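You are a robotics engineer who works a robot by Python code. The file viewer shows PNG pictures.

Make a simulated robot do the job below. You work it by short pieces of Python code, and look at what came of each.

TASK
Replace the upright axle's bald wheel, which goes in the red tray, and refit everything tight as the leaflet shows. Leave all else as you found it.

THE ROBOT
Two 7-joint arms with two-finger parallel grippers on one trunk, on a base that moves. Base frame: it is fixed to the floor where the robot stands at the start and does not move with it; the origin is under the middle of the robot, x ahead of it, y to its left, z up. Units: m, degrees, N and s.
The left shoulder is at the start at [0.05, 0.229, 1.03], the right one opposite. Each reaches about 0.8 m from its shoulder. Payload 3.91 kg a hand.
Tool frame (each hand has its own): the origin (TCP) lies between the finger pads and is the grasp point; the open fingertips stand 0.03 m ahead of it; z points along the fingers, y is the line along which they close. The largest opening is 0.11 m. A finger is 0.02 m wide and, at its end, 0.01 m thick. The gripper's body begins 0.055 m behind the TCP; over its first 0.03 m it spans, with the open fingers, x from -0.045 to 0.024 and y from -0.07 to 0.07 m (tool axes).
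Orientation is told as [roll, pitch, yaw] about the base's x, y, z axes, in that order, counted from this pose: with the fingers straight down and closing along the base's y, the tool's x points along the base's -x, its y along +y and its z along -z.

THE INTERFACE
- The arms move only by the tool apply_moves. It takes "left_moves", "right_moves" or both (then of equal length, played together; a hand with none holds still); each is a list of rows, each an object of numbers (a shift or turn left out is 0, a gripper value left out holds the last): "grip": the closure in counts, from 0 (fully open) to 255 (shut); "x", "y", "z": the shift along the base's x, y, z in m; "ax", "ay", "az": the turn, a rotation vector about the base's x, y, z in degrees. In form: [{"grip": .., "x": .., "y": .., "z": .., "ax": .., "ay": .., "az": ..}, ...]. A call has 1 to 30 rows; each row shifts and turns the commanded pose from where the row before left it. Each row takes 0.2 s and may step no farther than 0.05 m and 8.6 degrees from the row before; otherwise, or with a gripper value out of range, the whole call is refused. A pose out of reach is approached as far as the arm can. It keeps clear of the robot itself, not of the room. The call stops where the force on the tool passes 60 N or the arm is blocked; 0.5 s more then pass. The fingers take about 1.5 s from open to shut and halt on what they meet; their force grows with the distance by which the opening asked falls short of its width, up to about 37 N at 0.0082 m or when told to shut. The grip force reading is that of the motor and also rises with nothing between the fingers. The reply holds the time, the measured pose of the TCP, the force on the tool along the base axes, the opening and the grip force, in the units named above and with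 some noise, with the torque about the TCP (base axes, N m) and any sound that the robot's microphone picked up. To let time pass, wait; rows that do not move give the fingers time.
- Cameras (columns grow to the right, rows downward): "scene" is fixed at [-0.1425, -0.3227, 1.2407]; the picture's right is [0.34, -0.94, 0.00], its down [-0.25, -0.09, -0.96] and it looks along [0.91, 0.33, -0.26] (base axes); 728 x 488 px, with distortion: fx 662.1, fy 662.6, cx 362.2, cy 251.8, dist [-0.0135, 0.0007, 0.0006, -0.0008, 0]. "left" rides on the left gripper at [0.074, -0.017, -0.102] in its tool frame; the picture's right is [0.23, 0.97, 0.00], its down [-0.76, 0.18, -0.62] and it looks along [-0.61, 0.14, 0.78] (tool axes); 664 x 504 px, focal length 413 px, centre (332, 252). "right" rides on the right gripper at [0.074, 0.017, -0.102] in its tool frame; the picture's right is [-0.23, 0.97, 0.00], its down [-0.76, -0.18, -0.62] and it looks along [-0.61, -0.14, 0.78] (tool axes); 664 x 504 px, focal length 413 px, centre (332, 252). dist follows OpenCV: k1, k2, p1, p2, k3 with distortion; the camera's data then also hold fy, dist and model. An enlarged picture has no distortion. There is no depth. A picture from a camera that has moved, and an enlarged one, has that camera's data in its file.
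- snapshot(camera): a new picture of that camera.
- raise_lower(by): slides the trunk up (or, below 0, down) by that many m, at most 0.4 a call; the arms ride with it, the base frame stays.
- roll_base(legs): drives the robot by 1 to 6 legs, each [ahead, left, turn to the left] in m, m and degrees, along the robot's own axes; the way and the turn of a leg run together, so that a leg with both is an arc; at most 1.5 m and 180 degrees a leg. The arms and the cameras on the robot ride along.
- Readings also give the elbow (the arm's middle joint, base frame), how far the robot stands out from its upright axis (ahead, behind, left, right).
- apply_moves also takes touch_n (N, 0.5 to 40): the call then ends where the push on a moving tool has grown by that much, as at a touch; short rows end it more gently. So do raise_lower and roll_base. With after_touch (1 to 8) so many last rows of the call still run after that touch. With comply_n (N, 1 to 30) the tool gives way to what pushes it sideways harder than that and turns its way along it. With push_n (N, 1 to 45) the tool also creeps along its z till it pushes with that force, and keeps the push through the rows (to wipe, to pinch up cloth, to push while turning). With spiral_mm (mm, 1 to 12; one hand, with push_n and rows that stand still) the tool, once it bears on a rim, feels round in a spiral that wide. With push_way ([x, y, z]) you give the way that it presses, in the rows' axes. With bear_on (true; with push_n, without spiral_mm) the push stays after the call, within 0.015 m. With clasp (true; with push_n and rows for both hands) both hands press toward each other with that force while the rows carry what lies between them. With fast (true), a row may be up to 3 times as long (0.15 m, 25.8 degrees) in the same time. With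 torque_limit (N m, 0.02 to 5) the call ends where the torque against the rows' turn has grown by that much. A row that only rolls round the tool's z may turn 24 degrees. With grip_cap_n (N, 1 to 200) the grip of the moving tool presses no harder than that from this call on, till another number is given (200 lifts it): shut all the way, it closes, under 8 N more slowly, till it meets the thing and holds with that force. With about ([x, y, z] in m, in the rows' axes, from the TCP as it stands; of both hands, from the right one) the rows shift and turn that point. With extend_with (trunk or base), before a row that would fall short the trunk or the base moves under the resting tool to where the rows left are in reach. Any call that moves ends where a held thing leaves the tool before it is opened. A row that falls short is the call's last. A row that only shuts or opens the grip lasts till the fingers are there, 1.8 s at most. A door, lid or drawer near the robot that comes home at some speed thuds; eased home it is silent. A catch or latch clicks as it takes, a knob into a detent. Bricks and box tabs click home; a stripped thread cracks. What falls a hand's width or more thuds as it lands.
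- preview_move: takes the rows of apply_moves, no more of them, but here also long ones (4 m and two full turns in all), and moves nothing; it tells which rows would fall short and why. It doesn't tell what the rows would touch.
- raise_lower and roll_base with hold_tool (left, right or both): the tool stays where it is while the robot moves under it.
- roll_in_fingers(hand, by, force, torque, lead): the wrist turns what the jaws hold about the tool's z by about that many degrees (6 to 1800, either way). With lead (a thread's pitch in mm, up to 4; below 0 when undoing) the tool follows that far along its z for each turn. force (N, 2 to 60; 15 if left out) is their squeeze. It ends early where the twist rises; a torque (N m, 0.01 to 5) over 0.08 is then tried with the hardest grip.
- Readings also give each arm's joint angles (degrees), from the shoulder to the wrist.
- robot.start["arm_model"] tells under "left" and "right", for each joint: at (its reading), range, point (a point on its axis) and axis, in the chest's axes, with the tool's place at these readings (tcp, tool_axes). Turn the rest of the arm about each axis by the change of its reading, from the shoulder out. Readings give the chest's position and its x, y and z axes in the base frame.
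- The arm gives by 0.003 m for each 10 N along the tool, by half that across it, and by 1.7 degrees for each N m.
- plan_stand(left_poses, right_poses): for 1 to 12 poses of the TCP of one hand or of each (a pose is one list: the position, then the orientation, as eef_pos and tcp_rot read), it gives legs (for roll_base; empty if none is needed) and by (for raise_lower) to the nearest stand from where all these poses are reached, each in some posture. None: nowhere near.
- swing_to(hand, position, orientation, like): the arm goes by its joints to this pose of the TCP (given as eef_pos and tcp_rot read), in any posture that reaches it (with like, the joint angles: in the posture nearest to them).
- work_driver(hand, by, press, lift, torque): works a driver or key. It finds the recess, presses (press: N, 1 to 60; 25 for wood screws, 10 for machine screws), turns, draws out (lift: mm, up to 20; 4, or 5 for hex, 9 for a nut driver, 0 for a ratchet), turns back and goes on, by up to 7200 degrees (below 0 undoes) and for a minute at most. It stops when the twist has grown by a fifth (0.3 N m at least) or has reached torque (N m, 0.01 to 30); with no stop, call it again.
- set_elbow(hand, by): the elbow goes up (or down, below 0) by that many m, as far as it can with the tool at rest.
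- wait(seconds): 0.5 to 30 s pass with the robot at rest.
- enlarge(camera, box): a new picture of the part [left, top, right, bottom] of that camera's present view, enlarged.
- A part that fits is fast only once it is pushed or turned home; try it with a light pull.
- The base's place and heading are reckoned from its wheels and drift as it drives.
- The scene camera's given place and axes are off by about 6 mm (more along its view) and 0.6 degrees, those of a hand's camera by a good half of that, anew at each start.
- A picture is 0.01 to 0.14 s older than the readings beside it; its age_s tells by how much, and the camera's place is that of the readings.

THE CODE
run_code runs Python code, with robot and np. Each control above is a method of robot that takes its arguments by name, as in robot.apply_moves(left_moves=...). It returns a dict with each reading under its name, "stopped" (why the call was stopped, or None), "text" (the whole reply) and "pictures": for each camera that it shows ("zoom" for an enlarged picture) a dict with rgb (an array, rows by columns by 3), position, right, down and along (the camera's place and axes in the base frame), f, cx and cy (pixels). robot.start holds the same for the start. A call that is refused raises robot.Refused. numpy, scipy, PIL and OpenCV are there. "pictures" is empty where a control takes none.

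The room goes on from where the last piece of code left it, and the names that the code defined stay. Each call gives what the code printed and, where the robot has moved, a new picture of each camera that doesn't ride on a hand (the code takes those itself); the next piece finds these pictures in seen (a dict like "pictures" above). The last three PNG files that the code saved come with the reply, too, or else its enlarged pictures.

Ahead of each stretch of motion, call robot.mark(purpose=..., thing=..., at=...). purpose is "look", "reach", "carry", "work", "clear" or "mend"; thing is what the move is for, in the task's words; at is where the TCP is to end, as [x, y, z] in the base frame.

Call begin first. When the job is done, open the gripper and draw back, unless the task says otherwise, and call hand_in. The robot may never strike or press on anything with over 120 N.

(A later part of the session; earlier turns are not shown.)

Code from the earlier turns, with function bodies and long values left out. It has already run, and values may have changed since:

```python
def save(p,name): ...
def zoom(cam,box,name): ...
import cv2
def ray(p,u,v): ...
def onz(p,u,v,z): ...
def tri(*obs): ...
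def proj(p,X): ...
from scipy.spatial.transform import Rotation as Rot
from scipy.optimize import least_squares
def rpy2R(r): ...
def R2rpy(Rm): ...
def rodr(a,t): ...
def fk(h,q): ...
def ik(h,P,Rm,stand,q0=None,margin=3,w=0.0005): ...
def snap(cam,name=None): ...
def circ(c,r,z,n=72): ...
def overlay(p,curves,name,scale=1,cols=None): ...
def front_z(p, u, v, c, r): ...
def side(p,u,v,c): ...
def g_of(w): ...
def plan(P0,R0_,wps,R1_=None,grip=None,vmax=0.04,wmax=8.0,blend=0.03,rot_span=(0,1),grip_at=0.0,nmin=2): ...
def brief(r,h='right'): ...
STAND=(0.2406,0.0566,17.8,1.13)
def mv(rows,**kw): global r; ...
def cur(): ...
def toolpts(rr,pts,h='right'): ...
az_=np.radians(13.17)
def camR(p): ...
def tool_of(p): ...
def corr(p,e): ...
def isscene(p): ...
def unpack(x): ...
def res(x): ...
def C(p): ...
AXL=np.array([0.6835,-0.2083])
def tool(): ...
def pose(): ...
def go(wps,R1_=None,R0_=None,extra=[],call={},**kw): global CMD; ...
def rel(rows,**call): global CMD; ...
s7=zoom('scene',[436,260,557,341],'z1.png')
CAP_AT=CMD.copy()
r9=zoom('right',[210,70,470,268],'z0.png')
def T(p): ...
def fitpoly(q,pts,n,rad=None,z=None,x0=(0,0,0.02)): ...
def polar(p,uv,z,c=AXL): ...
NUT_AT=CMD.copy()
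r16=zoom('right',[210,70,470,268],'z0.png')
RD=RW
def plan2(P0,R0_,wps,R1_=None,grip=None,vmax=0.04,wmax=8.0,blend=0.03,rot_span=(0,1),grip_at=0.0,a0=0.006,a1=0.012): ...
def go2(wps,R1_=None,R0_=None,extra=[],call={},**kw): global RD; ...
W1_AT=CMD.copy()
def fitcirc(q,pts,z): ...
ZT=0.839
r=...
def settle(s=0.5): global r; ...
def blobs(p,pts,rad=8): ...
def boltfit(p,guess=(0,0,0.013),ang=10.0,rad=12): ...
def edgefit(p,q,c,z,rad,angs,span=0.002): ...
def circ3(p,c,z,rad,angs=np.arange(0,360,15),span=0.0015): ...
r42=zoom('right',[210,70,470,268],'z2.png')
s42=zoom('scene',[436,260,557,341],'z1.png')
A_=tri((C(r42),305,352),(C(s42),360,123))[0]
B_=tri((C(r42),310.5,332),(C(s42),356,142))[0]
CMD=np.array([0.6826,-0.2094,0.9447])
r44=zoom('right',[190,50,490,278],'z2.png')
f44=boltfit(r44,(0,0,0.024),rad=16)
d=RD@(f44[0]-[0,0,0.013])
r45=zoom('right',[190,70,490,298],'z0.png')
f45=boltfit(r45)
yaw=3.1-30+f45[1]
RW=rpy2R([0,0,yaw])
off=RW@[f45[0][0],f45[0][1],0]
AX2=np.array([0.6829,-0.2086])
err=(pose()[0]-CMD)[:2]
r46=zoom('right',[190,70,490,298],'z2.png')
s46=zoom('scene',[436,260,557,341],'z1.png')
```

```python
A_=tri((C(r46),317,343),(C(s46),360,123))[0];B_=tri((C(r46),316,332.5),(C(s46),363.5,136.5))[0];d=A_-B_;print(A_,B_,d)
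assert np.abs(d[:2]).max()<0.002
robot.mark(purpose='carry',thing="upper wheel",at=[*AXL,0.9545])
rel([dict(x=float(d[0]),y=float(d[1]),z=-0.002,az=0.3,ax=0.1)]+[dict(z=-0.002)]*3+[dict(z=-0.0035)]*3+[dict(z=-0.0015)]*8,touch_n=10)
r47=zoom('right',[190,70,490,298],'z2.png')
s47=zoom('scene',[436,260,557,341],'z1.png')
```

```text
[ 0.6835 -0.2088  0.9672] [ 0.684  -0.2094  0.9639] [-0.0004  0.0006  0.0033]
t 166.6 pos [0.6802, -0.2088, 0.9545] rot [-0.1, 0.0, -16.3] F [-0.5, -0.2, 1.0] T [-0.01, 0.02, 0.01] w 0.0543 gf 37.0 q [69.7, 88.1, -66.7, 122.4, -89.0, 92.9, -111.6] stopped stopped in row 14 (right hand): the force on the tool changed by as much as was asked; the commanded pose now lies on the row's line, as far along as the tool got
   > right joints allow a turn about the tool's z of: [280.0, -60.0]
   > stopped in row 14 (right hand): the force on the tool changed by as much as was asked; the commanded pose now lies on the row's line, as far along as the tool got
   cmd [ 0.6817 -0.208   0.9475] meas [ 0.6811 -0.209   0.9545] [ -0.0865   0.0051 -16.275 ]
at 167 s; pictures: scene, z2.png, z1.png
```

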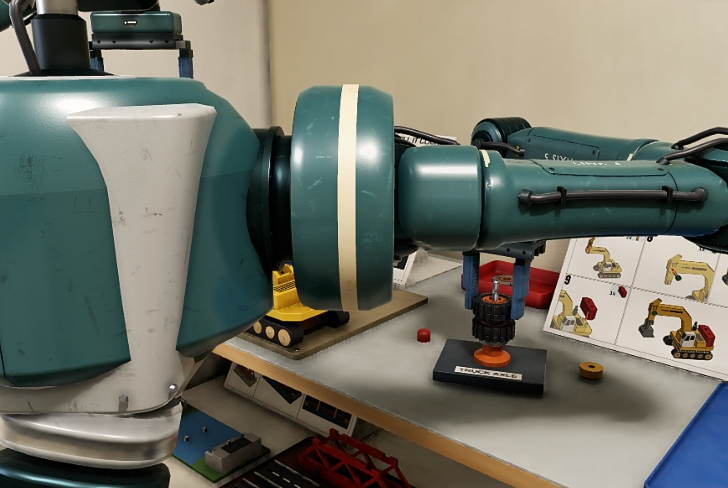

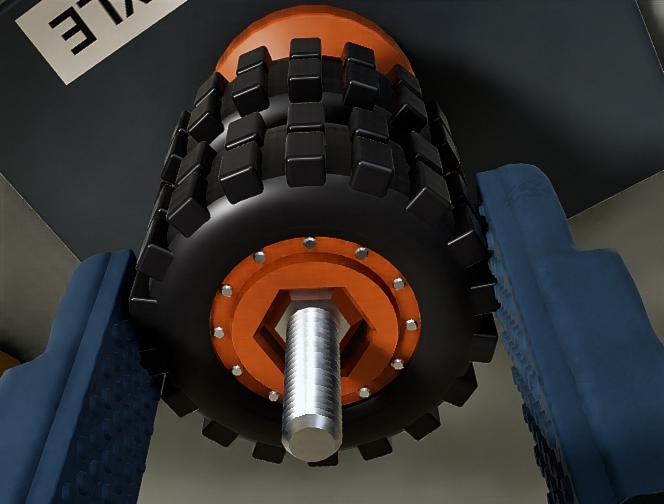

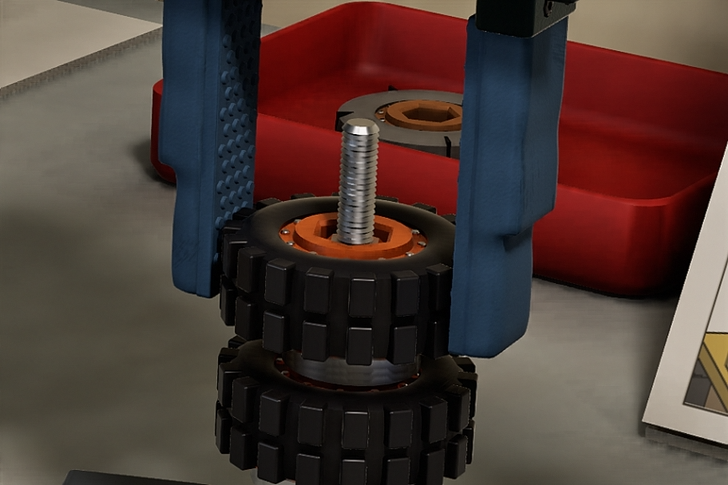

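```python
robot.mark(purpose='clear',thing="upper wheel",at=[*AXL,0.9545])
rel([dict(grip=g_of(0.072))])
CMD=np.array([0.6817,-0.2083,0.9547])
RNP=rpy2R([0,0,-7.6])
robot.mark(purpose='reach',thing="nut",at=list(NUT_AT))
go2([[*CMD[:2],1.04],[*NUT_AT[:2],1.02],[*NUT_AT[:2],0.885]],RNP,R0_=rpy2R([-0.05,0,-16.3]),blend=[0.033,0.06],rot_span=(0.25,0.85),grip=g_of(0.046),grip_at=0.3,a0=0.012,a1=0.007)
r48=zoom('right',[210,50,470,248],'z2.png')
s48=zoom('scene',[436,260,557,341],'z1.png')
def nutfit(p,g,ang=15.0,span=0.003):
    q=T(p);x=np.array([*g,np.radians(ang)])
    im=cv2.GaussianBlur(np.asarray(p['rgb']).astype('float32'),(0,0),1.0)
    # the hole first, then the flats
    pts=edgefit(p,q,x[:2],x[2],0.0043,np.arange(0,360,15),span);h=fitcirc(q,pts,x[2]);x[:2]=h[0][:2]
    ap=0.015*np.cos(np.radians(15))
    for it in range(2):
        pts=[];ns=[]
        for k in range(12):
            for s_ in (-8,0,8):
                pts+=edgefit(p,q,x[:2],x[2],ap/np.cos(np.radians(s_)),[np.degrees(x[3])+15+30*k+s_],0.0009);ns.append(k)
        ns=np.array(ns)
        def f(x):
            X=np.array([onz(q,u,v,x[2])[:2] for u,v in pts])-x[:2];t=x[3]+np.radians(15+30*ns)
            return (X[:,0]*np.cos(t)+X[:,1]*np.sin(t)-ap)/0.00005
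        s=least_squares(f,x,x_scale=[.001,.001,.001,.1],loss='cauchy');x=s.x
    return x[:3],np.degrees(x[3]),np.median(np.abs(s.fun))*0.00005,h
print(nutfit(r16,(0,0,0.02)));f48=nutfit(r48,(0,0,0.032));print(f48)
```

```text
t 167.2 pos [0.6793, -0.2069, 0.9537] rot [-0.1, 0.0, -16.3] F [0.4, -0.5, -0.1] T [-0.01, -0.01, -0.01] w 0.0724 gf 0.1 q [69.7, 88.0, -66.7, 122.6, -89.0, 93.0, -111.3] stopped None
   > right joints allow a turn about the tool's z of: [280.0, -60.0]
   cmd [ 0.6811 -0.209   0.9545] meas [ 0.6811 -0.2068  0.9542] [ -0.1089  -0.0125 -16.2773]
t 170.0 pos [0.7126, -0.3368, 0.8832] rot [0.4, 0.0, -7.5] F [0.1, -0.6, 0.0] T [-0.01, 0.0, -0.01] w 0.0464 gf 0.1 q [60.5, 97.1, -74.1, 104.5, -89.6, 75.9, -146.8] stopped None
   > right joints allow a turn about the tool's z of: [310.0, -20.0]
   cmd [ 0.7102 -0.3356  0.885 ] meas [ 0.7126 -0.3365  0.8835] [ 0.3911  0.0099 -7.4822]
(array([ 0.0005, -0.0001,  0.0194]), np.float64(15.505132402279145), np.float64(2.0195673936195674e-05), (array([ 0.0002, -0.0002,  0.0043]), np.float64(3.424777239765237e-05)))
(array([0.0022, 0.0001, 0.0307]), np.float64(14.787974282223034), np.float64(2.0499017835262992e-05), (array([ 0.0015, -0.    ,  0.0043]), np.float64(3.674893155745756e-05)))
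at 170 s; pictures: scene, z2.png, z1.png
```

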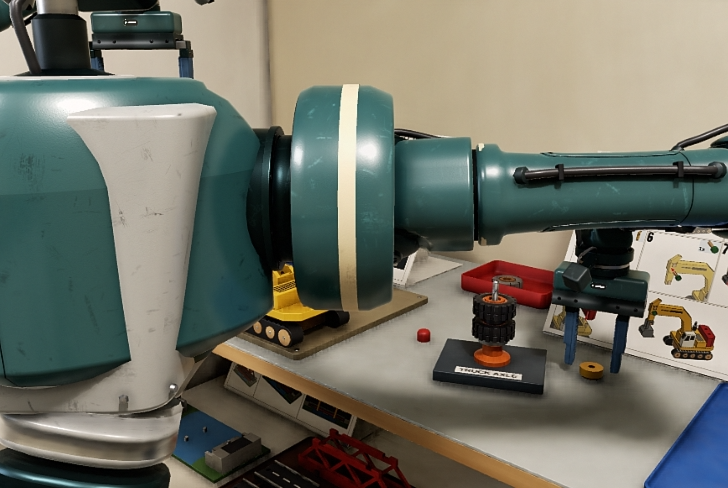

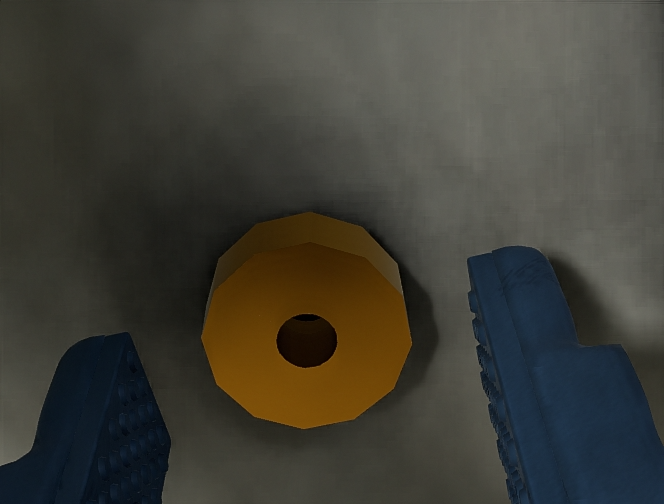

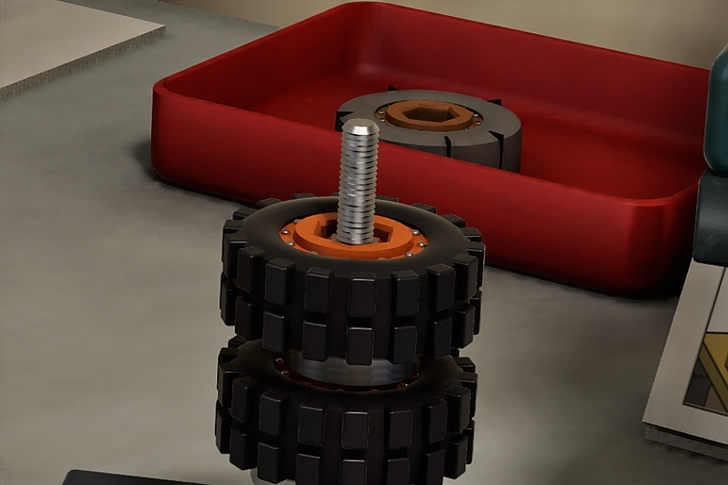

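```python
d=RD@(f48[0]-[0.0002,0,0.0194]);print(d)
go2([CMD+[d[0]*0.5,d[1]*0.5,d[2]-0.0003]],RNP,R0_=rpy2R([0.3,0,-7.6]),a0=0.007,a1=0.005)
r49=zoom('right',[210,70,470,268],'z0.png');f49=nutfit(r49,(0.0005,0,0.0196));print(f49)
d=RD@(f49[0]-[0.0002,0,0.0194]);print(d)
assert np.abs(d).max()<0.003
rows=[dict(grip=255)]
if np.abs(d).max()>0.0007: rows=[dict(x=float(d[0]),y=float(d[1]),z=float(d[2]),grip=g_of(0.038))]+rows
rel(rows)
r50=zoom('right',[210,70,470,268],'z2.png');f50=nutfit(r50,(0.0002,0,0.0196));print(f50)
```

```text
[-0.002   0.0004 -0.0113]
t 170.9 pos [0.7101, -0.3353, 0.8739] rot [0.0, -0.4, -7.5] F [-0.7, 0.3, 0.0] T [0.0, 0.0, -0.02] w 0.0464 gf 0.0 q [59.4, 96.9, -75.1, 105.0, -90.7, 73.9, -146.0] stopped None
   > right joints allow a turn about the tool's z of: [310.0, -20.0]
   cmd [ 0.7092 -0.3354  0.8734] meas [ 0.7097 -0.3358  0.8738] [ 0.0224 -0.3259 -7.4977]
(array([ 0.0001, -0.0003,  0.0202]), np.float64(14.846041482435526), np.float64(2.440240036098891e-05), (array([ 0.0005, -0.0002,  0.0043]), np.float64(3.642036995417695e-05)))
[ 0.0001 -0.0003 -0.0008]
t 171.9 pos [0.7091, -0.3355, 0.8725] rot [0.0, -0.4, -7.5] F [0.0, 1.0, -0.5] T [0.0, 0.01, 0.01] w 0.0283 gf 36.9 q [59.3, 97.1, -75.2, 105.1, -90.7, 73.6, -146.0] stopped None
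   > right joints allow a turn about the tool's z of: [310.0, -20.0]
   cmd [ 0.7093 -0.3357  0.8726] meas [ 0.7086 -0.336   0.8731] [ 0.0135 -0.329  -7.4654]
(array([-0.001 ,  0.    ,  0.0193]), np.float64(15.192166826044657), np.float64(3.7468344804392206e-05), (array([-0.0012, -0.    ,  0.0043]), np.float64(3.339441870440581e-05)))
at 172 s; pictures: scene, z0.png, z2.png
```

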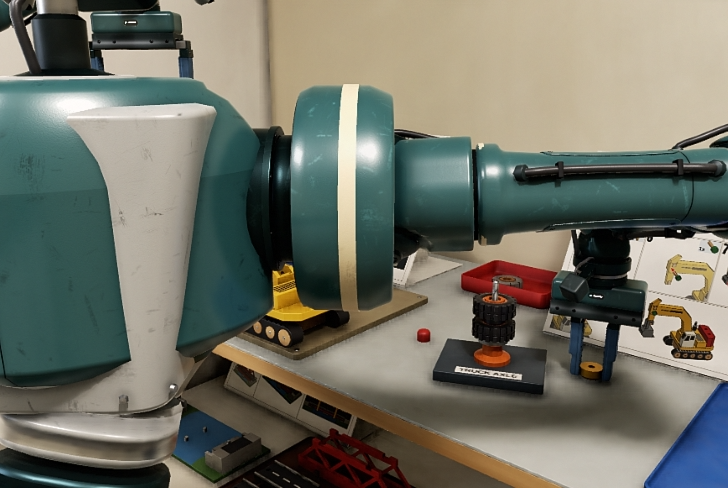

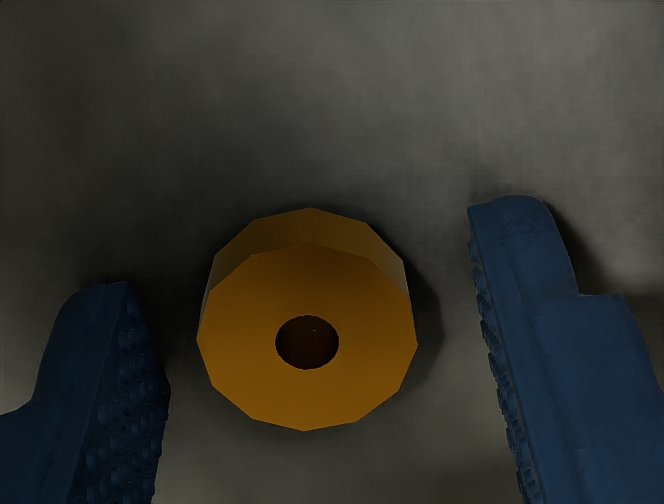

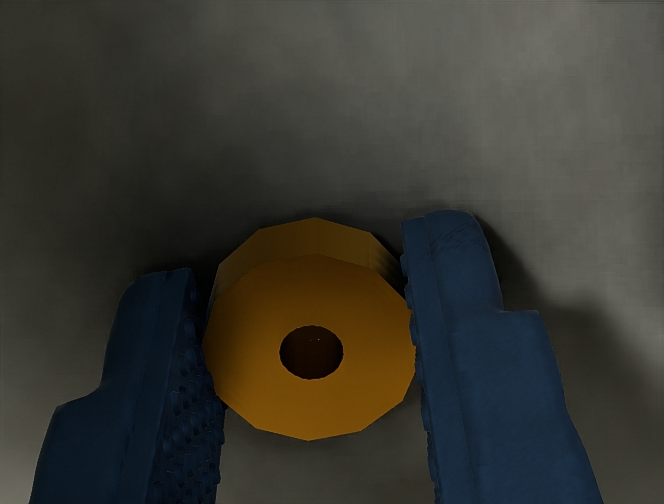

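```python
RN=rpy2R([0,0,22]);off=RN@[-0.001,0,0]
AX2=np.array([0.6832,-0.2086])
robot.mark(purpose='carry',thing="nut",at=[*AXL,0.981])
go2([[*CMD[:2],1.01],[*(AX2-off[:2]),1.05],[*(AX2-off[:2]),1.007]],RN,R0_=rpy2R([0,-0.2,-7.5]),blend=[0.06,0.03],rot_span=(0.15,0.85),a0=0.012,a1=0.006)
r51=zoom('right',[210,20,470,268],'z2.png')
s51=zoom('scene',[436,245,557,326],'z1.png')
```

```text
t 174.7 pos [0.6826, -0.2085, 1.0073] rot [0.1, 0.0, 21.8] F [0.0, -0.4, -0.4] T [-0.02, 0.01, 0.0] w 0.0282 gf 37.2 q [74.8, 86.5, -61.4, 121.0, -83.6, 101.9, -149.2] stopped None
   > right joints allow a turn about the tool's z of: [320.0, -20.0]
   cmd [ 0.6823 -0.209   1.007 ] meas [ 0.6826 -0.2083  1.0071] [ 0.149   0.0484 21.865 ]
at 175 s; pictures: scene, z2.png, z1.png
```

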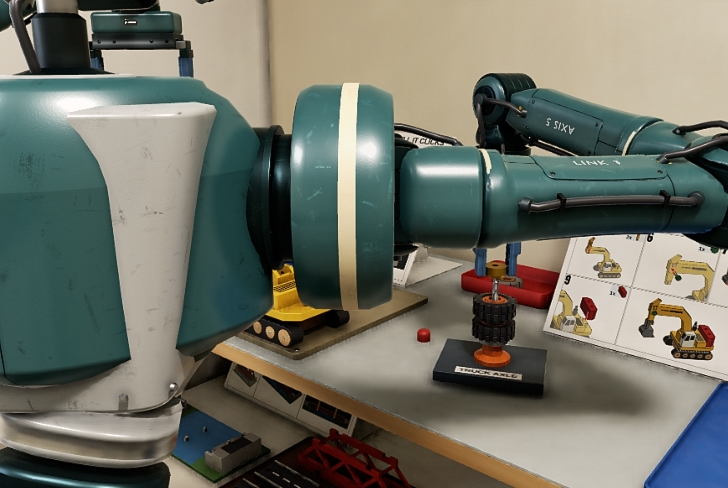

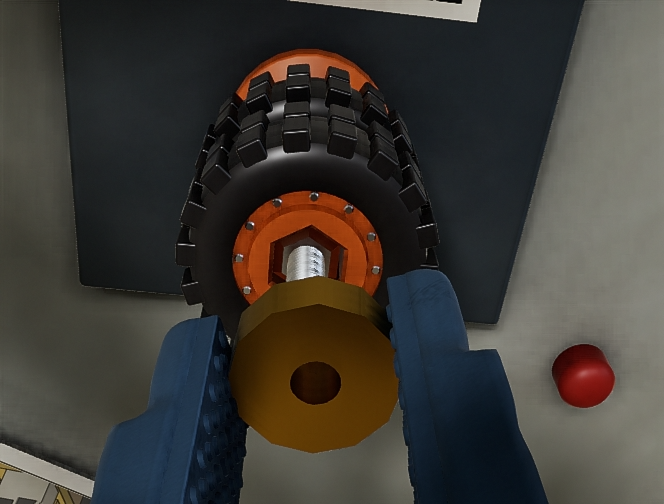

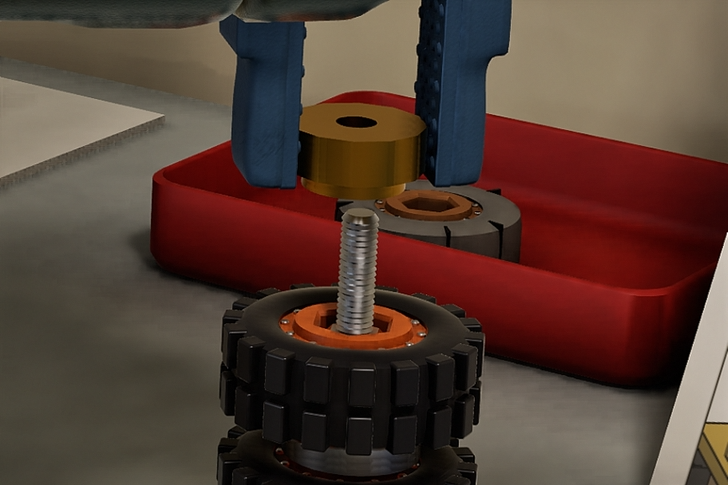

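```python
N_=tri((C(r51),315.5,383),(C(s51),356.5,122));H_=tri((C(r51),308.5,259),(C(s51),354,323));print(N_,H_)
bb=blobs(r51,[(279,201),(314,196),(349,208),(371,236),(375,270),(251,225),(239,257),(247,290)],6)
fb=fitpoly(C(r51),bb,12,z=0.9414,x0=(*AXL,0.0145));print('bolts world',fb)
# the same bolts against the rod tip, when the wheel was seated
bb2=blobs(r47,[(309,243),(361,253),(400,283),(412,325),(398,364),(364,393),(237,370),(219,331),(227,290),(260,257)],7)
print(fitpoly(C(r47),bb2,12,z=0.9414,x0=(*AXL,0.0145)),onz(C(r47),312,446,0.967))
print('nut hand',onz(C(r51),315.5,383,tool_of(r51)[0][2]-0.0193),'nut scene',side(C(s51),356.5,122,AXL),'rod scene',side(C(s51),360.5,213,AXL))
print('rod base',onz(C(r51),306,243.5,0.940), 'label',onz(C(r51),477,22,0.8555))
print('cap',onz(C(r51),584,379,0.850))
```

```text
(array([ 0.6837, -0.207 ,  0.9872]), [0.0005, 0.0005]) (array([ 0.6818, -0.2088,  0.9422]), [0.0003, 0.0003])
bolts world (array([ 0.683 , -0.2091,  0.0146]), np.float64(3.3299735288610477), np.float64(0.7433542922425727))
(array([ 0.6829, -0.2095,  0.0146]), np.float64(3.2910019765175518), np.float64(0.4353411199747959)) [ 0.6837 -0.2103  0.967 ]
nut hand [ 0.6835 -0.2076  0.9875] nut scene [ 0.6833 -0.2065  0.9873] rod scene [ 0.6835 -0.2084  0.9668]
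rod base [ 0.6794 -0.21    0.94  ] label [ 0.6464 -0.1685  0.8555]
cap [ 0.7538 -0.0978  0.85  ]
at 175 s; pictures: none, as the robot has not moved
```

```python
rel([dict(x=0.0002,y=-0.0016,z=-0.002),dict(z=-0.0015),dict(z=-0.0015),dict(z=-0.0015),dict(z=-0.0015),dict(z=-0.0015)]+[dict(z=-0.003)]*4+[dict(z=-0.0015)]*6,touch_n=5)
r52=zoom('right',[210,70,470,268],'z2.png')
s52=zoom('scene',[436,245,557,326],'z1.png')
```

```text
t 178.2 pos [0.6829, -0.2093, 0.9823] rot [0.1, -0.1, 21.8] F [0.1, 1.6, 0.1] T [-0.01, -0.08, 0.03] w 0.0282 gf 37.0 q [71.6, 87.9, -63.5, 121.8, -86.2, 97.1, -150.0] stopped stopped in row 15 (right hand): the force on the tool changed by as much as was asked; the commanded pose now lies on the row's line, as far along as the tool got
   > right joints allow a turn about the tool's z of: [320.0, -20.0]
   > stopped in row 15 (right hand): the force on the tool changed by as much as was asked; the commanded pose now lies on the row's line, as far along as the tool got
   cmd [ 0.6825 -0.2106  0.9765] meas [ 0.6828 -0.2087  0.9822] [ 0.1433 -0.0929 21.9109]
at 178 s; pictures: scene, z2.png, z1.png
```

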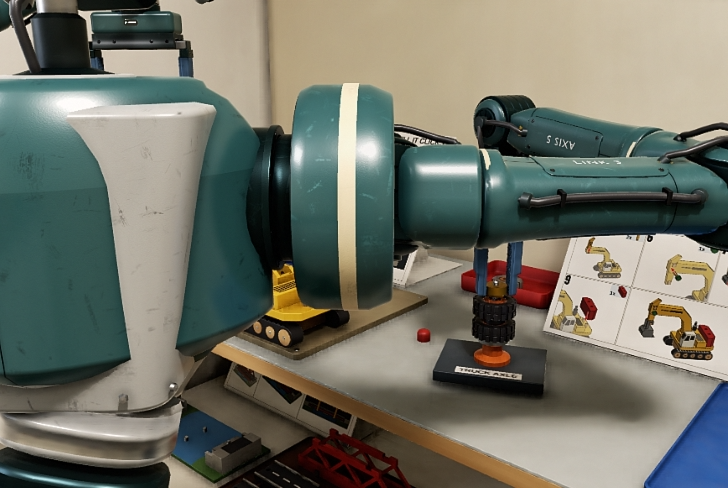

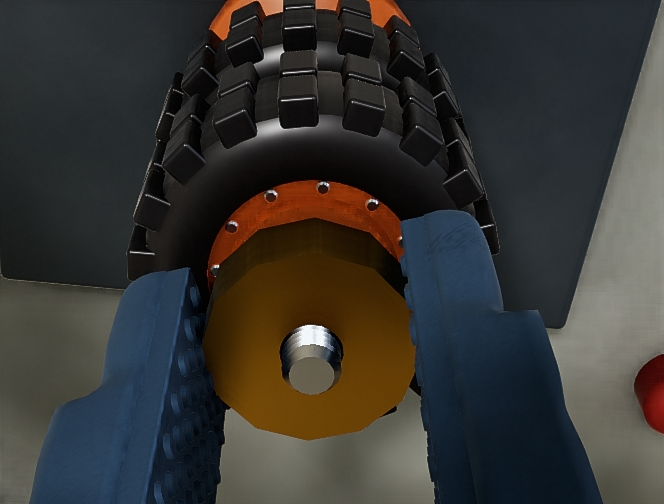

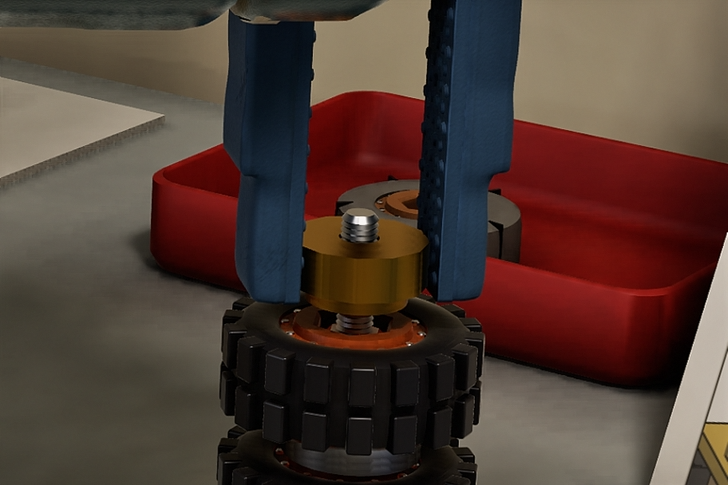

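```python
robot.mark(purpose='work',thing="nut",at=[*AXL,0.981])
off=RD@[-0.001,0,0]
ab=[float(off[0]),float(off[1]),0.0]
try:
    mv([dict(az=-a_) for a_ in [8,14,18,20,20,20,20,20,18,14,8]],push_n=4,about=ab,torque_limit=0.4)
except robot.Refused as e:
    print('refused',e)
    try:
        mv([dict(az=-180/22)]*22,push_n=4,about=ab,torque_limit=0.4)
    except robot.Refused as e: print('refused',e)
P,Rm=pose();print(P,R2rpy(Rm))
r53=zoom('right',[210,70,470,268],'z2.png')
s53=zoom('scene',[436,245,557,326],'z1.png')
```

```text
t 180.8 pos [0.6838, -0.2086, 0.9808] rot [0.1, 0.1, -158.2] F [4.0, 0.6, 2.6] T [0.0, 0.04, 0.02] w 0.0282 gf 37.2 q [65.8, 87.4, -57.6, 121.7, -86.7, 97.5, 30.3] stopped None
   > right joints allow a turn about the tool's z of: [140.0, -200.0]
[ 0.6839 -0.2086  0.9807] [   0.1207    0.1237 -158.1897]
at 181 s; pictures: scene, z2.png, z1.png
```

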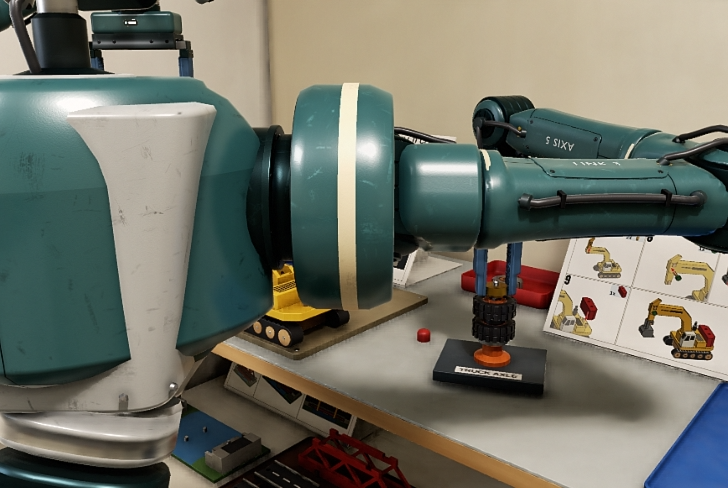

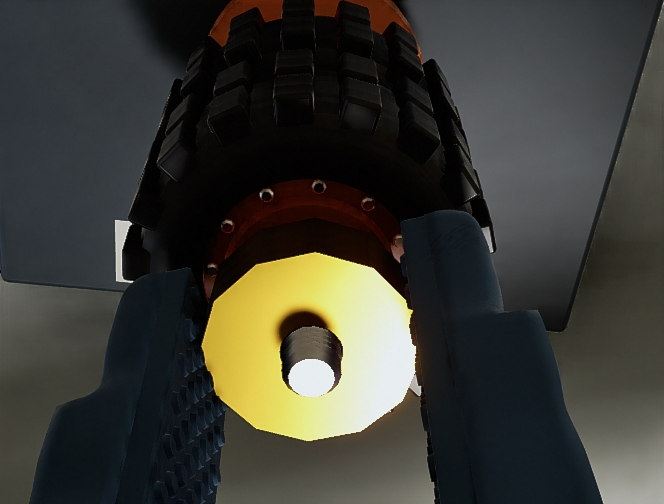

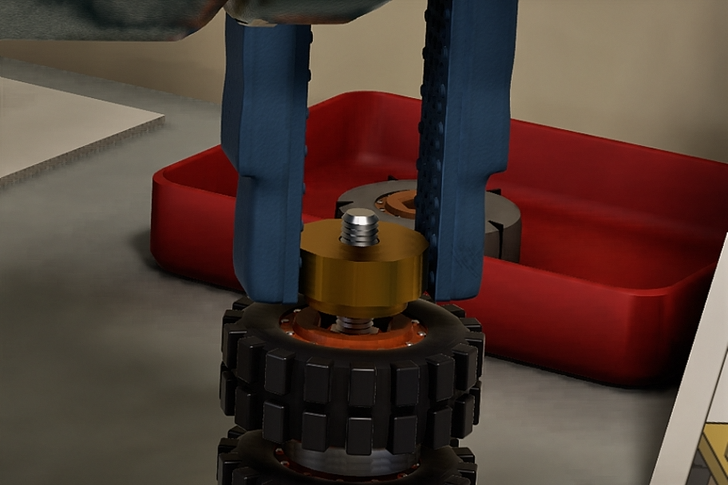

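```python
CMD=np.array([0.6835,-0.2086,0.9802])
robot.mark(purpose='work',thing="nut",at=[*AXL,0.981])
rel([dict(grip=g_of(0.040))]+[dict(az=a_,z=0.0008/10) for a_ in [9,17,21,22,22,22,22,20,16,9]])
r54=zoom('right',[210,70,470,268],'z2.png');f54=nutfit(r54,(0,0,0.0192),span=0.0004);print(f54)
s54=zoom('scene',[436,245,557,326],'z1.png')
```

```text
t 183.7 pos [0.6836, -0.2086, 0.9808] rot [0.0, 0.3, 22.0] F [0.3, -0.3, 0.1] T [0.0, 0.0, -0.02] w 0.0402 gf 0.0 q [60.4, 86.9, -51.9, 121.4, -86.8, 98.3, -149.8] stopped None
   > right joints allow a turn about the tool's z of: [320.0, -20.0]
   cmd [ 0.6835 -0.2086  0.981 ] meas [ 0.6839 -0.2086  0.9809] [-0.0219  0.2645 21.9789]
(array([ 0.0008, -0.0001,  0.019 ]), np.float64(15.226215153108337), np.float64(2.6154735405345582e-05), (array([ 0.0003, -0.0001,  0.0044]), np.float64(0.00020655245401661395)))
at 184 s; pictures: scene, z2.png, z1.png
```

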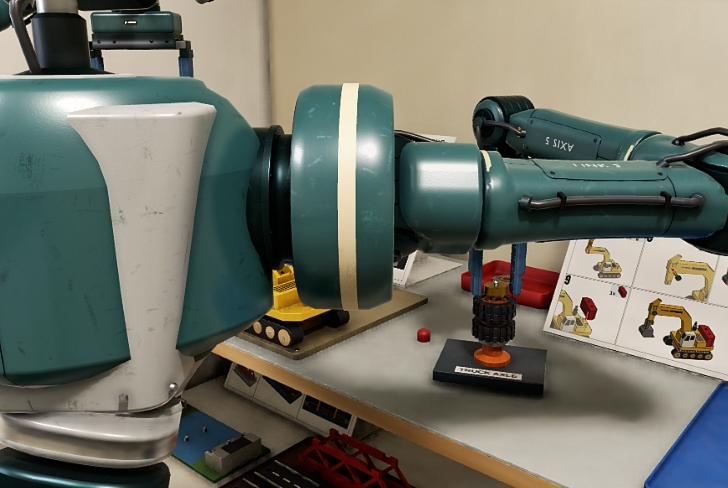

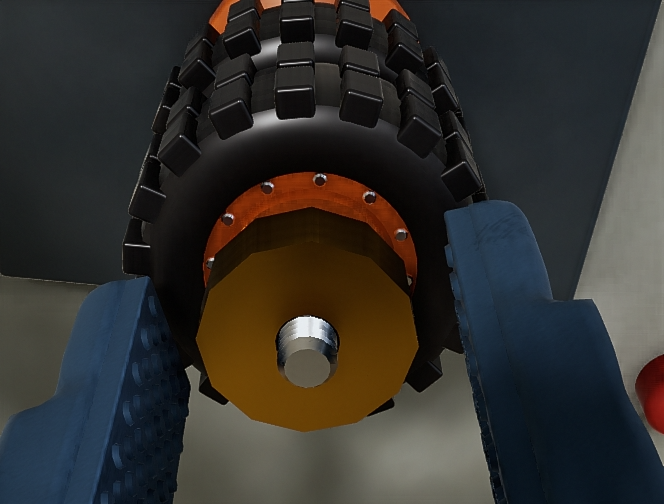

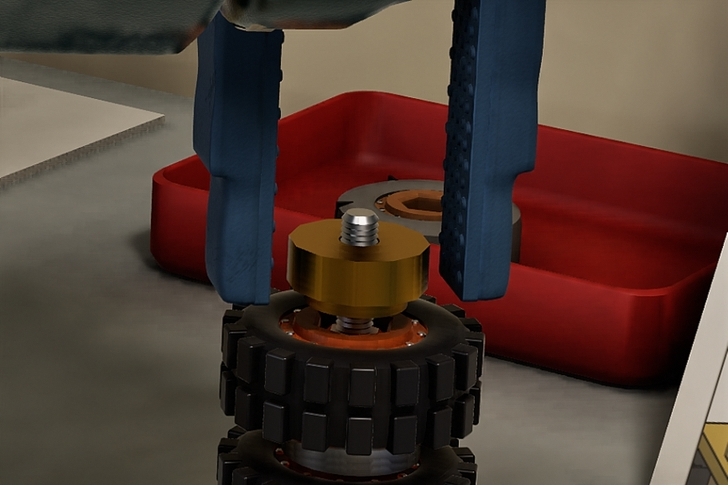

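```python
robot.mark(purpose='work',thing="nut",at=[*AXL,0.9757])
r=robot.roll_in_fingers(hand='right',by=1800,lead=1.25,force=15,torque=0.35);brief(r)
P,Rm=pose();print(P,R2rpy(Rm))
r55=zoom('right',[210,70,470,268],'z2.png')
s55=zoom('scene',[436,260,557,341],'z1.png')
for a_ in (15,0): print(nutfit(r55,(0,0,0.0192),ang=a_,span=0.0004)[:3])
```

```text
t 240.3 pos [0.6834, -0.2086, 0.9735] rot [0.1, -1.1, -100.1] F [-0.4, -0.4, 0.0] T [-0.03, 0.01, 0.02] w 0.0443 gf 0.0 q [33.8, 83.9, -24.4, 121.9, -89.8, 101.6, -27.2] stopped the twist at the wrist rose to the torque asked for
   > fingers rolled: 1261.0
   > strokes: 10
   > stopped: the twist at the wrist rose to the torque asked for
[ 0.6836 -0.2087  0.9739] [   0.0938   -1.0419 -100.0622]
(array([-0.0004, -0.    ,  0.0185]), np.float64(14.376172320347747), np.float64(4.5667619075658895e-05))
(array([-0.0004, -0.    ,  0.0185]), np.float64(4.444037758579676), np.float64(0.00011408104155077177))
at 240 s; pictures: scene, z2.png, z1.png
```

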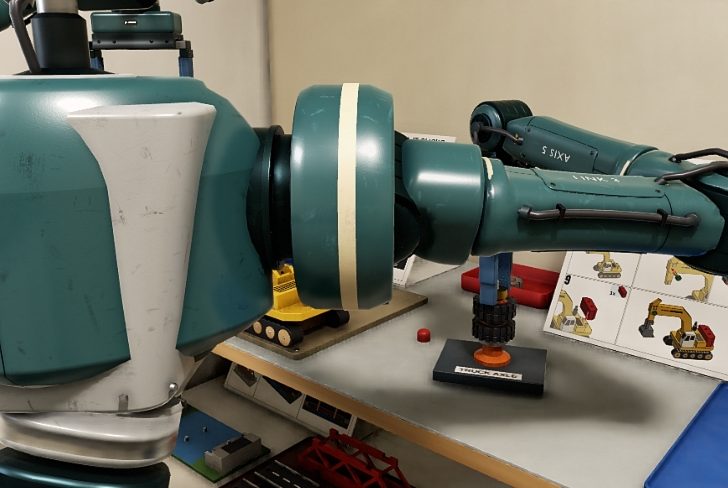

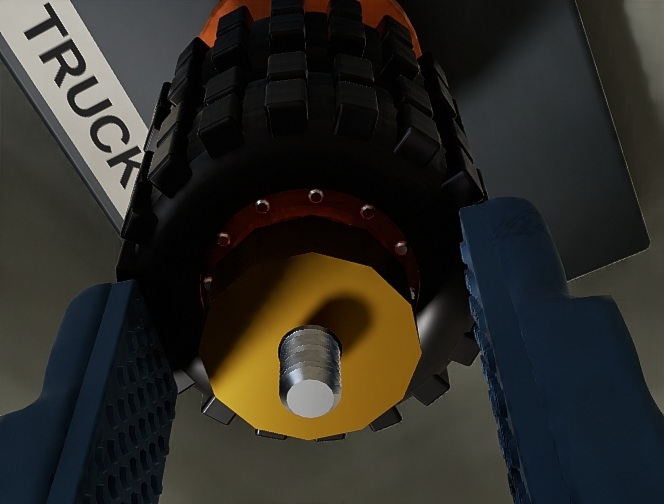

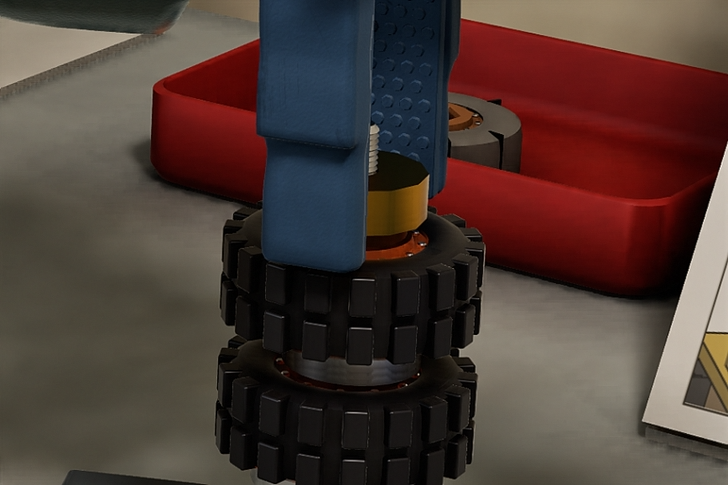

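```python
print(side(C(s55),429,176,AXL),side(C(s7),429,176,AXL))
RD=rpy2R([0,0,-99.6]);rv=np.degrees(Rot.from_matrix(RD@Rm.T).as_rotvec())
d=Rm@[-0.0004,0,0.0185]-RD@[0.0002,0,0.0188];print(rv,d)
CMD=P.copy()
robot.mark(purpose='work',thing="nut",at=[*AXL,0.975])
rel([dict(x=float(d[0]),y=float(d[1]),z=float(d[2]),ax=float(rv[0]),ay=float(rv[1]),az=float(rv[2]),grip=g_of(0.036)),dict(grip=255)])
rel([dict(az=-1.5)]*4+[dict(),dict()],torque_limit=0.5)
r56=zoom('right',[210,70,470,268],'z2.png')
s56=zoom('scene',[420,255,570,400],'z1.png')
print(nutfit(r56,(0,0,0.0188),span=0.0004)[:3])
```

```text
[ 0.6853 -0.2233  0.9558] [ 0.6853 -0.2233  0.9558]
[ 1.0426 -0.0855  0.4613] [-0.0001 -0.0009  0.0003]
t 241.0 pos [0.6824, -0.2097, 0.9739] rot [0.0, 0.1, -99.6] F [-1.1, 1.4, 0.7] T [-0.03, 0.02, -0.04] w 0.0283 gf 37.0 q [32.9, 85.4, -24.2, 121.8, -88.6, 99.5, -28.4] stopped None
   > right joints allow a turn about the tool's z of: [200.0, -140.0]
   cmd [ 0.6835 -0.2097  0.9742] meas [ 0.6827 -0.2099  0.9745] [  0.0054   0.079  -99.616 ]
t 242.5 pos [0.6823, -0.21, 0.974] rot [0.0, 0.1, -102.8] F [-1.2, 1.0, -0.5] T [0.02, 0.03, -0.03] w 0.0283 gf 37.1 q [32.9, 85.4, -24.2, 121.8, -88.6, 99.5, -25.3] stopped stopped in row 4 (right hand): the torque grew by the amount asked; the commanded pose is now the measured one
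   > right joints allow a turn about the tool's z of: [190.0, -140.0]
   > stopped in row 4 (right hand): the torque grew by the amount asked; the commanded pose is now the measured one
   cmd [ 0.6835 -0.2097  0.9742] meas [ 0.6818 -0.2102  0.9741] [  -0.0164    0.0552 -102.7901]
(array([0.0008, 0.0001, 0.0178]), np.float64(11.465428176824203), np.float64(6.219011779780466e-05))
at 242 s; pictures: scene, z2.png, z1.png
```

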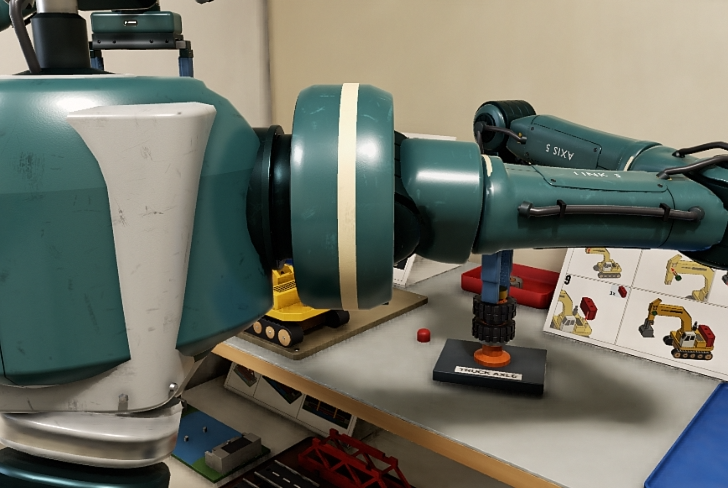

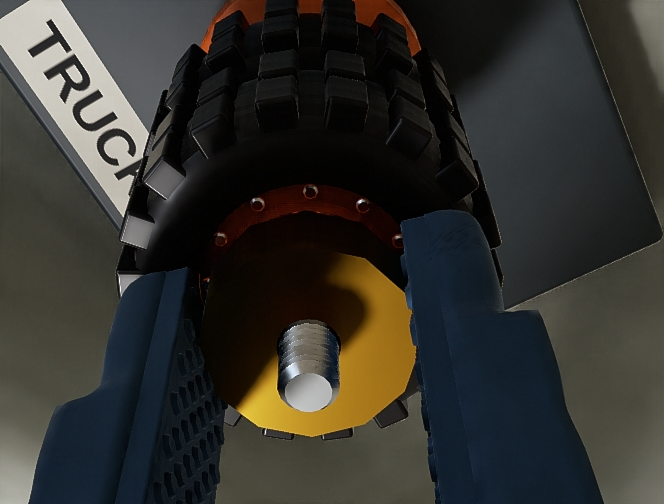

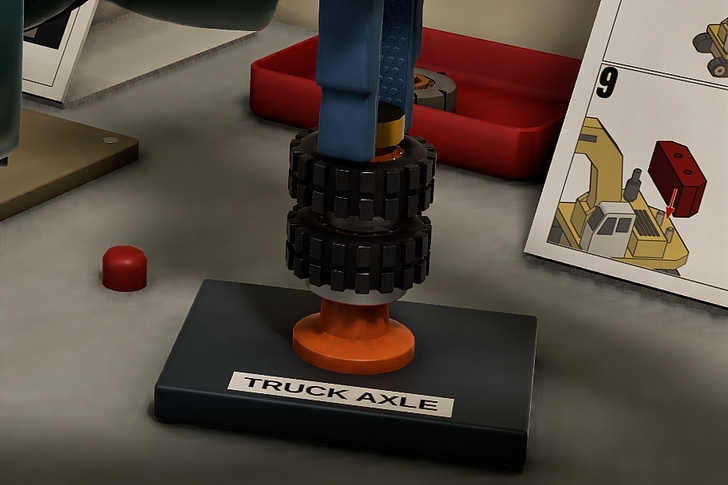

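```python
RC=rpy2R([0,0,-82])
CMD=np.array([0.6828,-0.2098,0.9742]);Rnow=rpy2R([0,0.05,-102.8])
wps=[[*CMD[:2],1.04],[*CAP_AT[:2],1.02],[*CAP_AT[:2],0.895]]
rows=plan2(CMD,Rnow,wps,RC,blend=[0.033,0.06],rot_span=(0.25,0.85),a0=0.012,a1=0.007)
q=np.array(r['right_joint angles']);P=CMD.copy();Rm=Rnow.copy()
for w_ in rows+[dict(x=0,y=0,z=-0.025,ax=0,ay=0,az=0)]:
    P=P+[w_[k] for k in 'xyz'];Rm=Rot.from_rotvec(np.radians([w_[k] for k in ('ax','ay','az')])).as_matrix()@Rm
    q,e_,er,pts=ik('right',P,Rm,STAND,q)
print(np.round(q),pts[3],pts[5])
assert pts[3][2]>1.02
robot.mark(purpose='clear',thing="nut",at=[*AXL,0.975])
rel([dict(grip=g_of(0.042))])
robot.mark(purpose='reach',thing="cap",at=list(CAP_AT))
go2(wps,RC,R0_=Rnow,blend=[0.033,0.06],rot_span=(0.25,0.85),a0=0.012,a1=0.007)
print(r['right_elbow'])
r57=zoom('right',[210,50,470,248],'z2.png')
s57=zoom('scene',[436,260,557,341],'z1.png')
```

```text
[  60.   59.  -65.  104. -105.   93.  -39.] [ 0.5849 -0.3431  1.0502] [ 0.7551 -0.0954  1.06  ]
t 243.0 pos [0.6824, -0.21, 0.974] rot [0.0, 0.1, -102.8] F [0.0, -0.9, -0.4] T [0.01, 0.01, 0.02] w 0.0422 gf 0.0 q [32.9, 85.4, -24.2, 121.8, -88.6, 99.5, -25.2] stopped None
   > right joints allow a turn about the tool's z of: [190.0, -140.0]
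   cmd [ 0.6828 -0.2098  0.9742] meas [ 0.6819 -0.2102  0.9741] [  -0.0075    0.0565 -102.8066]
t 245.7 pos [0.7556, -0.0952, 0.8956] rot [-0.1, 0.2, -82.0] F [-0.4, 0.6, 0.1] T [-0.01, -0.02, -0.02] w 0.0422 gf 0.1 q [64.9, 60.0, -66.7, 105.1, -101.3, 94.3, -38.0] stopped None
   > right joints allow a turn about the tool's z of: [210.0, -130.0]
   cmd [ 0.7552 -0.0955  0.895 ] meas [ 0.7551 -0.0953  0.8962] [ -0.1247   0.1545 -81.9545]
[0.5928, -0.3469, 1.0659]
at 246 s; pictures: scene, z2.png, z1.png
```

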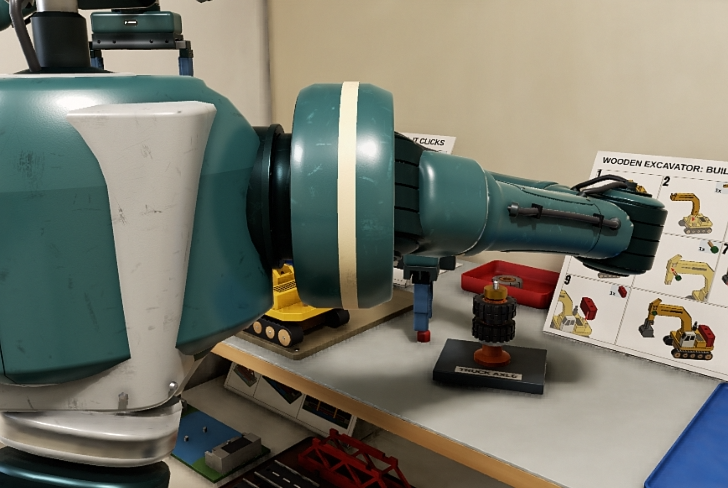

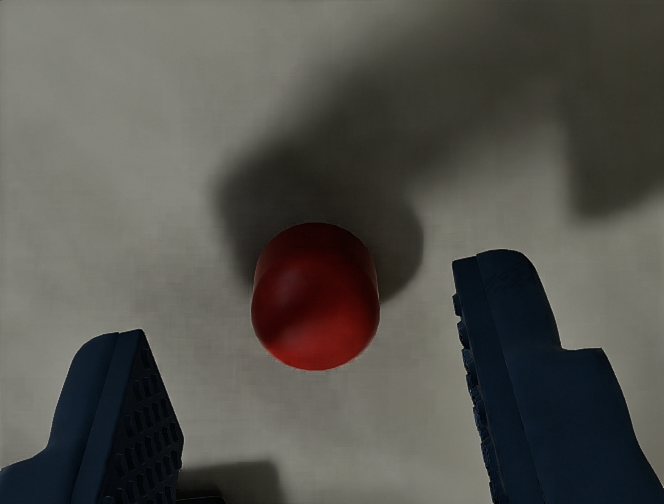

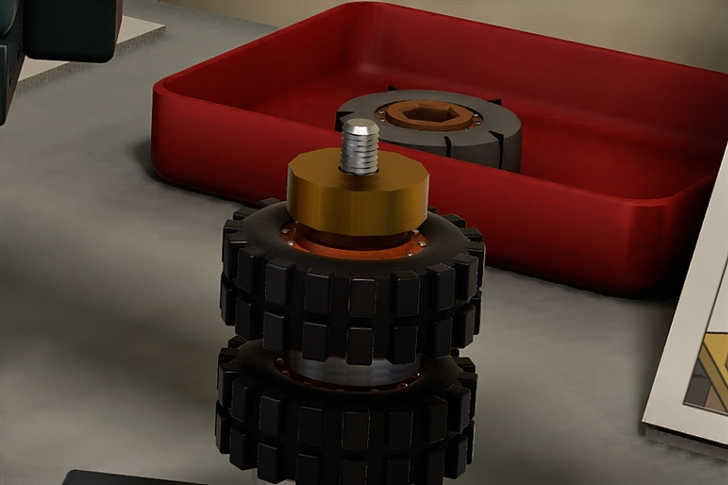

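```python
def capfit(p,z,c=(0,0)):
    q=T(p);im=np.asarray(p['rgb']).astype('float32');red=(im[...,0]-im[...,1])/(im[...,0]+im[...,1]+6)
    pp=dict(p);pp['rgb']=np.dstack([red]*3)*255
    x=np.array(c,float)
    for sp_ in (0.003,0.001):
        pts=edgefit(pp,q,x,z,0.010,np.arange(-35,66,10),sp_);X=np.array([onz(q,u,v,z)[:2] for u,v in pts])
        s=least_squares(lambda x:(np.linalg.norm(X-x,axis=1)-0.010)/1e-4,x,x_scale=0.001,loss='soft_l1');x=s.x
    return x,np.median(np.abs(s.fun))*1e-4
print(capfit(r9,0.0313));f57=capfit(r57,0.896-ZT);print(f57)
d=RD@[*f57[0],0];print(d);assert np.abs(d).max()<0.003
robot.mark(purpose='reach',thing="cap",at=[*CAP_AT[:2],0.872])
go2([[CMD[0]+d[0]*0.8,CMD[1]+d[1]*0.8,0.8715]],a0=0.007,a1=0.005,extra=[dict(grip=255)])
print(r['right_elbow'])
zc=pose()[0][2]-ZT
r58=zoom('right',[210,70,470,268],'z0.png');f58=capfit(r58,zc);print(zc,f58)
assert 0.016<r['right_grip_width']<0.022 and r['right_gripper_force']>15
off=RD@[*f58[0],0];AX2=np.array([0.6832,-0.2088])
robot.mark(purpose='carry',thing="cap",at=[*AXL,0.9905])
go2([[*CMD[:2],1.01],[*(AX2-off[:2]),1.05],[*(AX2-off[:2]),1.008]],blend=[0.06,0.03],a0=0.012,a1=0.006)
r59=zoom('right',[210,20,470,268],'z2.png')
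s59=zoom('scene',[436,245,557,326],'z1.png')
```

```text
(array([-0.0012,  0.0003]), np.float64(1.397733550267087e-05))
(array([-0.0016,  0.0006]), np.float64(3.672066302364864e-05))
[ 0.0008 -0.0015  0.    ]
t 247.5 pos [0.7557, -0.0955, 0.8743] rot [-0.1, 0.2, -82.0] F [0.0, -0.1, 0.2] T [-0.03, -0.01, 0.0] w 0.019 gf 36.7 q [62.5, 59.8, -67.8, 104.2, -103.3, 91.4, -38.6] stopped None
   > right joints allow a turn about the tool's z of: [210.0, -130.0]
   cmd [ 0.7558 -0.0966  0.8715] meas [ 0.7556 -0.096   0.8737] [ -0.1336   0.2069 -81.9585]
[0.5886, -0.3448, 1.063]
0.03473747685492867 (array([-0.0006, -0.    ]), np.float64(4.1609728030453375e-05))
t 250.4 pos [0.6828, -0.2081, 1.0088] rot [-0.1, 0.2, -82.0] F [0.3, -0.6, 0.3] T [-0.02, -0.01, 0.02] w 0.019 gf 37.1 q [77.1, 86.4, -63.1, 120.6, -83.2, 102.5, -45.5] stopped None
   > right joints allow a turn about the tool's z of: [210.0, -120.0]
   cmd [ 0.6831 -0.2082  1.008 ] meas [ 0.6829 -0.2079  1.009 ] [ -0.142    0.1951 -81.9257]
at 250 s; pictures: scene, z0.png, z2.png, z1.png
```

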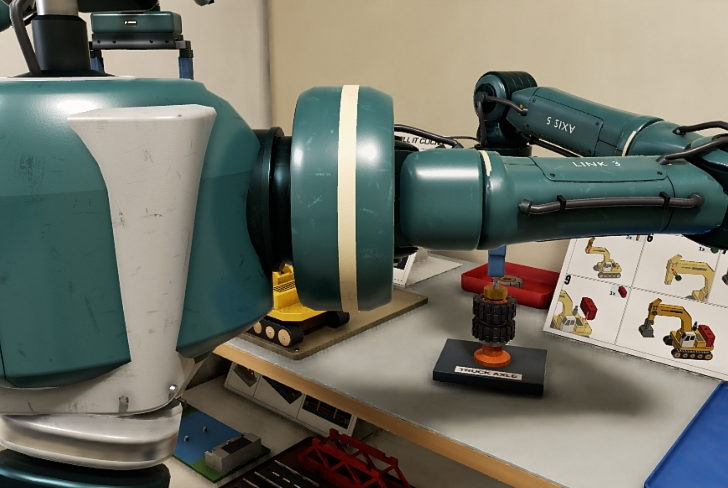

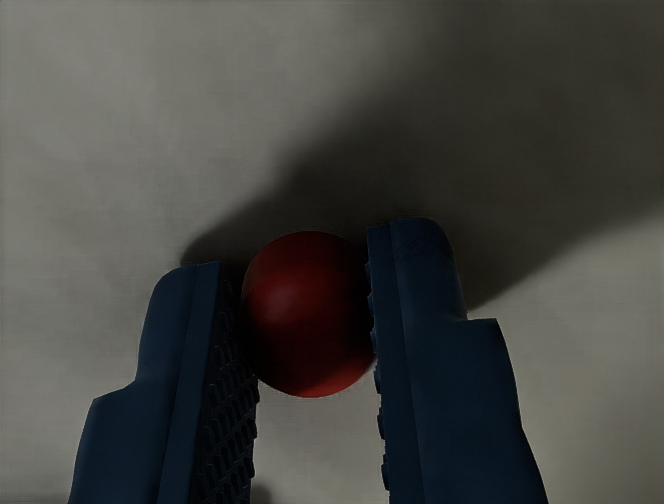

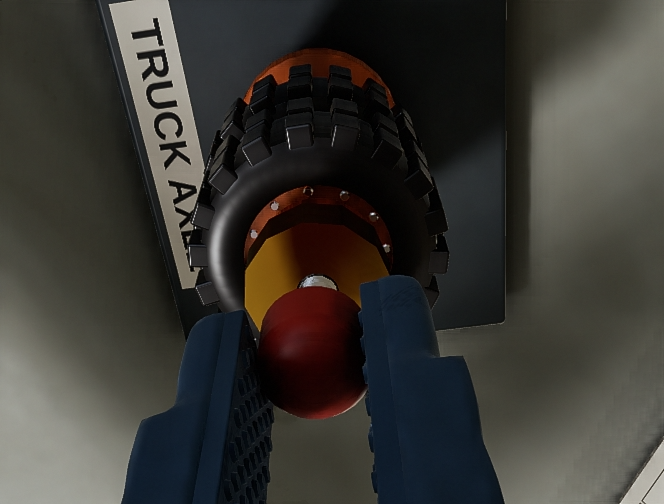

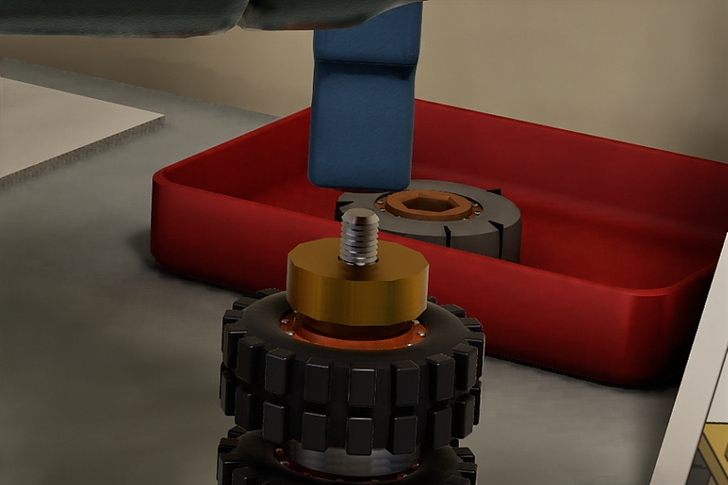

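```python
nv=[(245,268),(267,238),(302,222),(340,225),(372,245)]
fn=fitpoly(T(r59),nv,12,z=0.0526,x0=(0,0,0.015));print(fn)
he=onz(T(r59),317,274,0.0526);print('hole edge',he,he[:2]-0.0043*np.array([np.cos(az_),np.sin(az_)]))
t,Rt=pose()
fing=side(C(s59),360,170,(t+Rt@[0,-0.02,0.026])[:2]);print('finger centre',fing,'pred',t+Rt@[0,-0.02,0.026])
ax_t=he[:2]-0.0043*np.array([np.cos(az_),np.sin(az_)])
d=Rt@[*ax_t,0.0526]-Rt@[*f58[0],0.0344];print(d)
```

```text
(array([-0.0005,  0.0002,  0.0144]), np.float64(2.633148000267037), np.float64(0.7649393418086993))
hole edge [0.0029 0.0013 0.0526] [-0.0013  0.0004]
finger centre [ 0.663  -0.2106  0.983 ] pred [ 0.663  -0.2106  0.9831]
[ 0.0004 -0.0005 -0.0182]
at 250 s; pictures: none, as the robot has not moved
```

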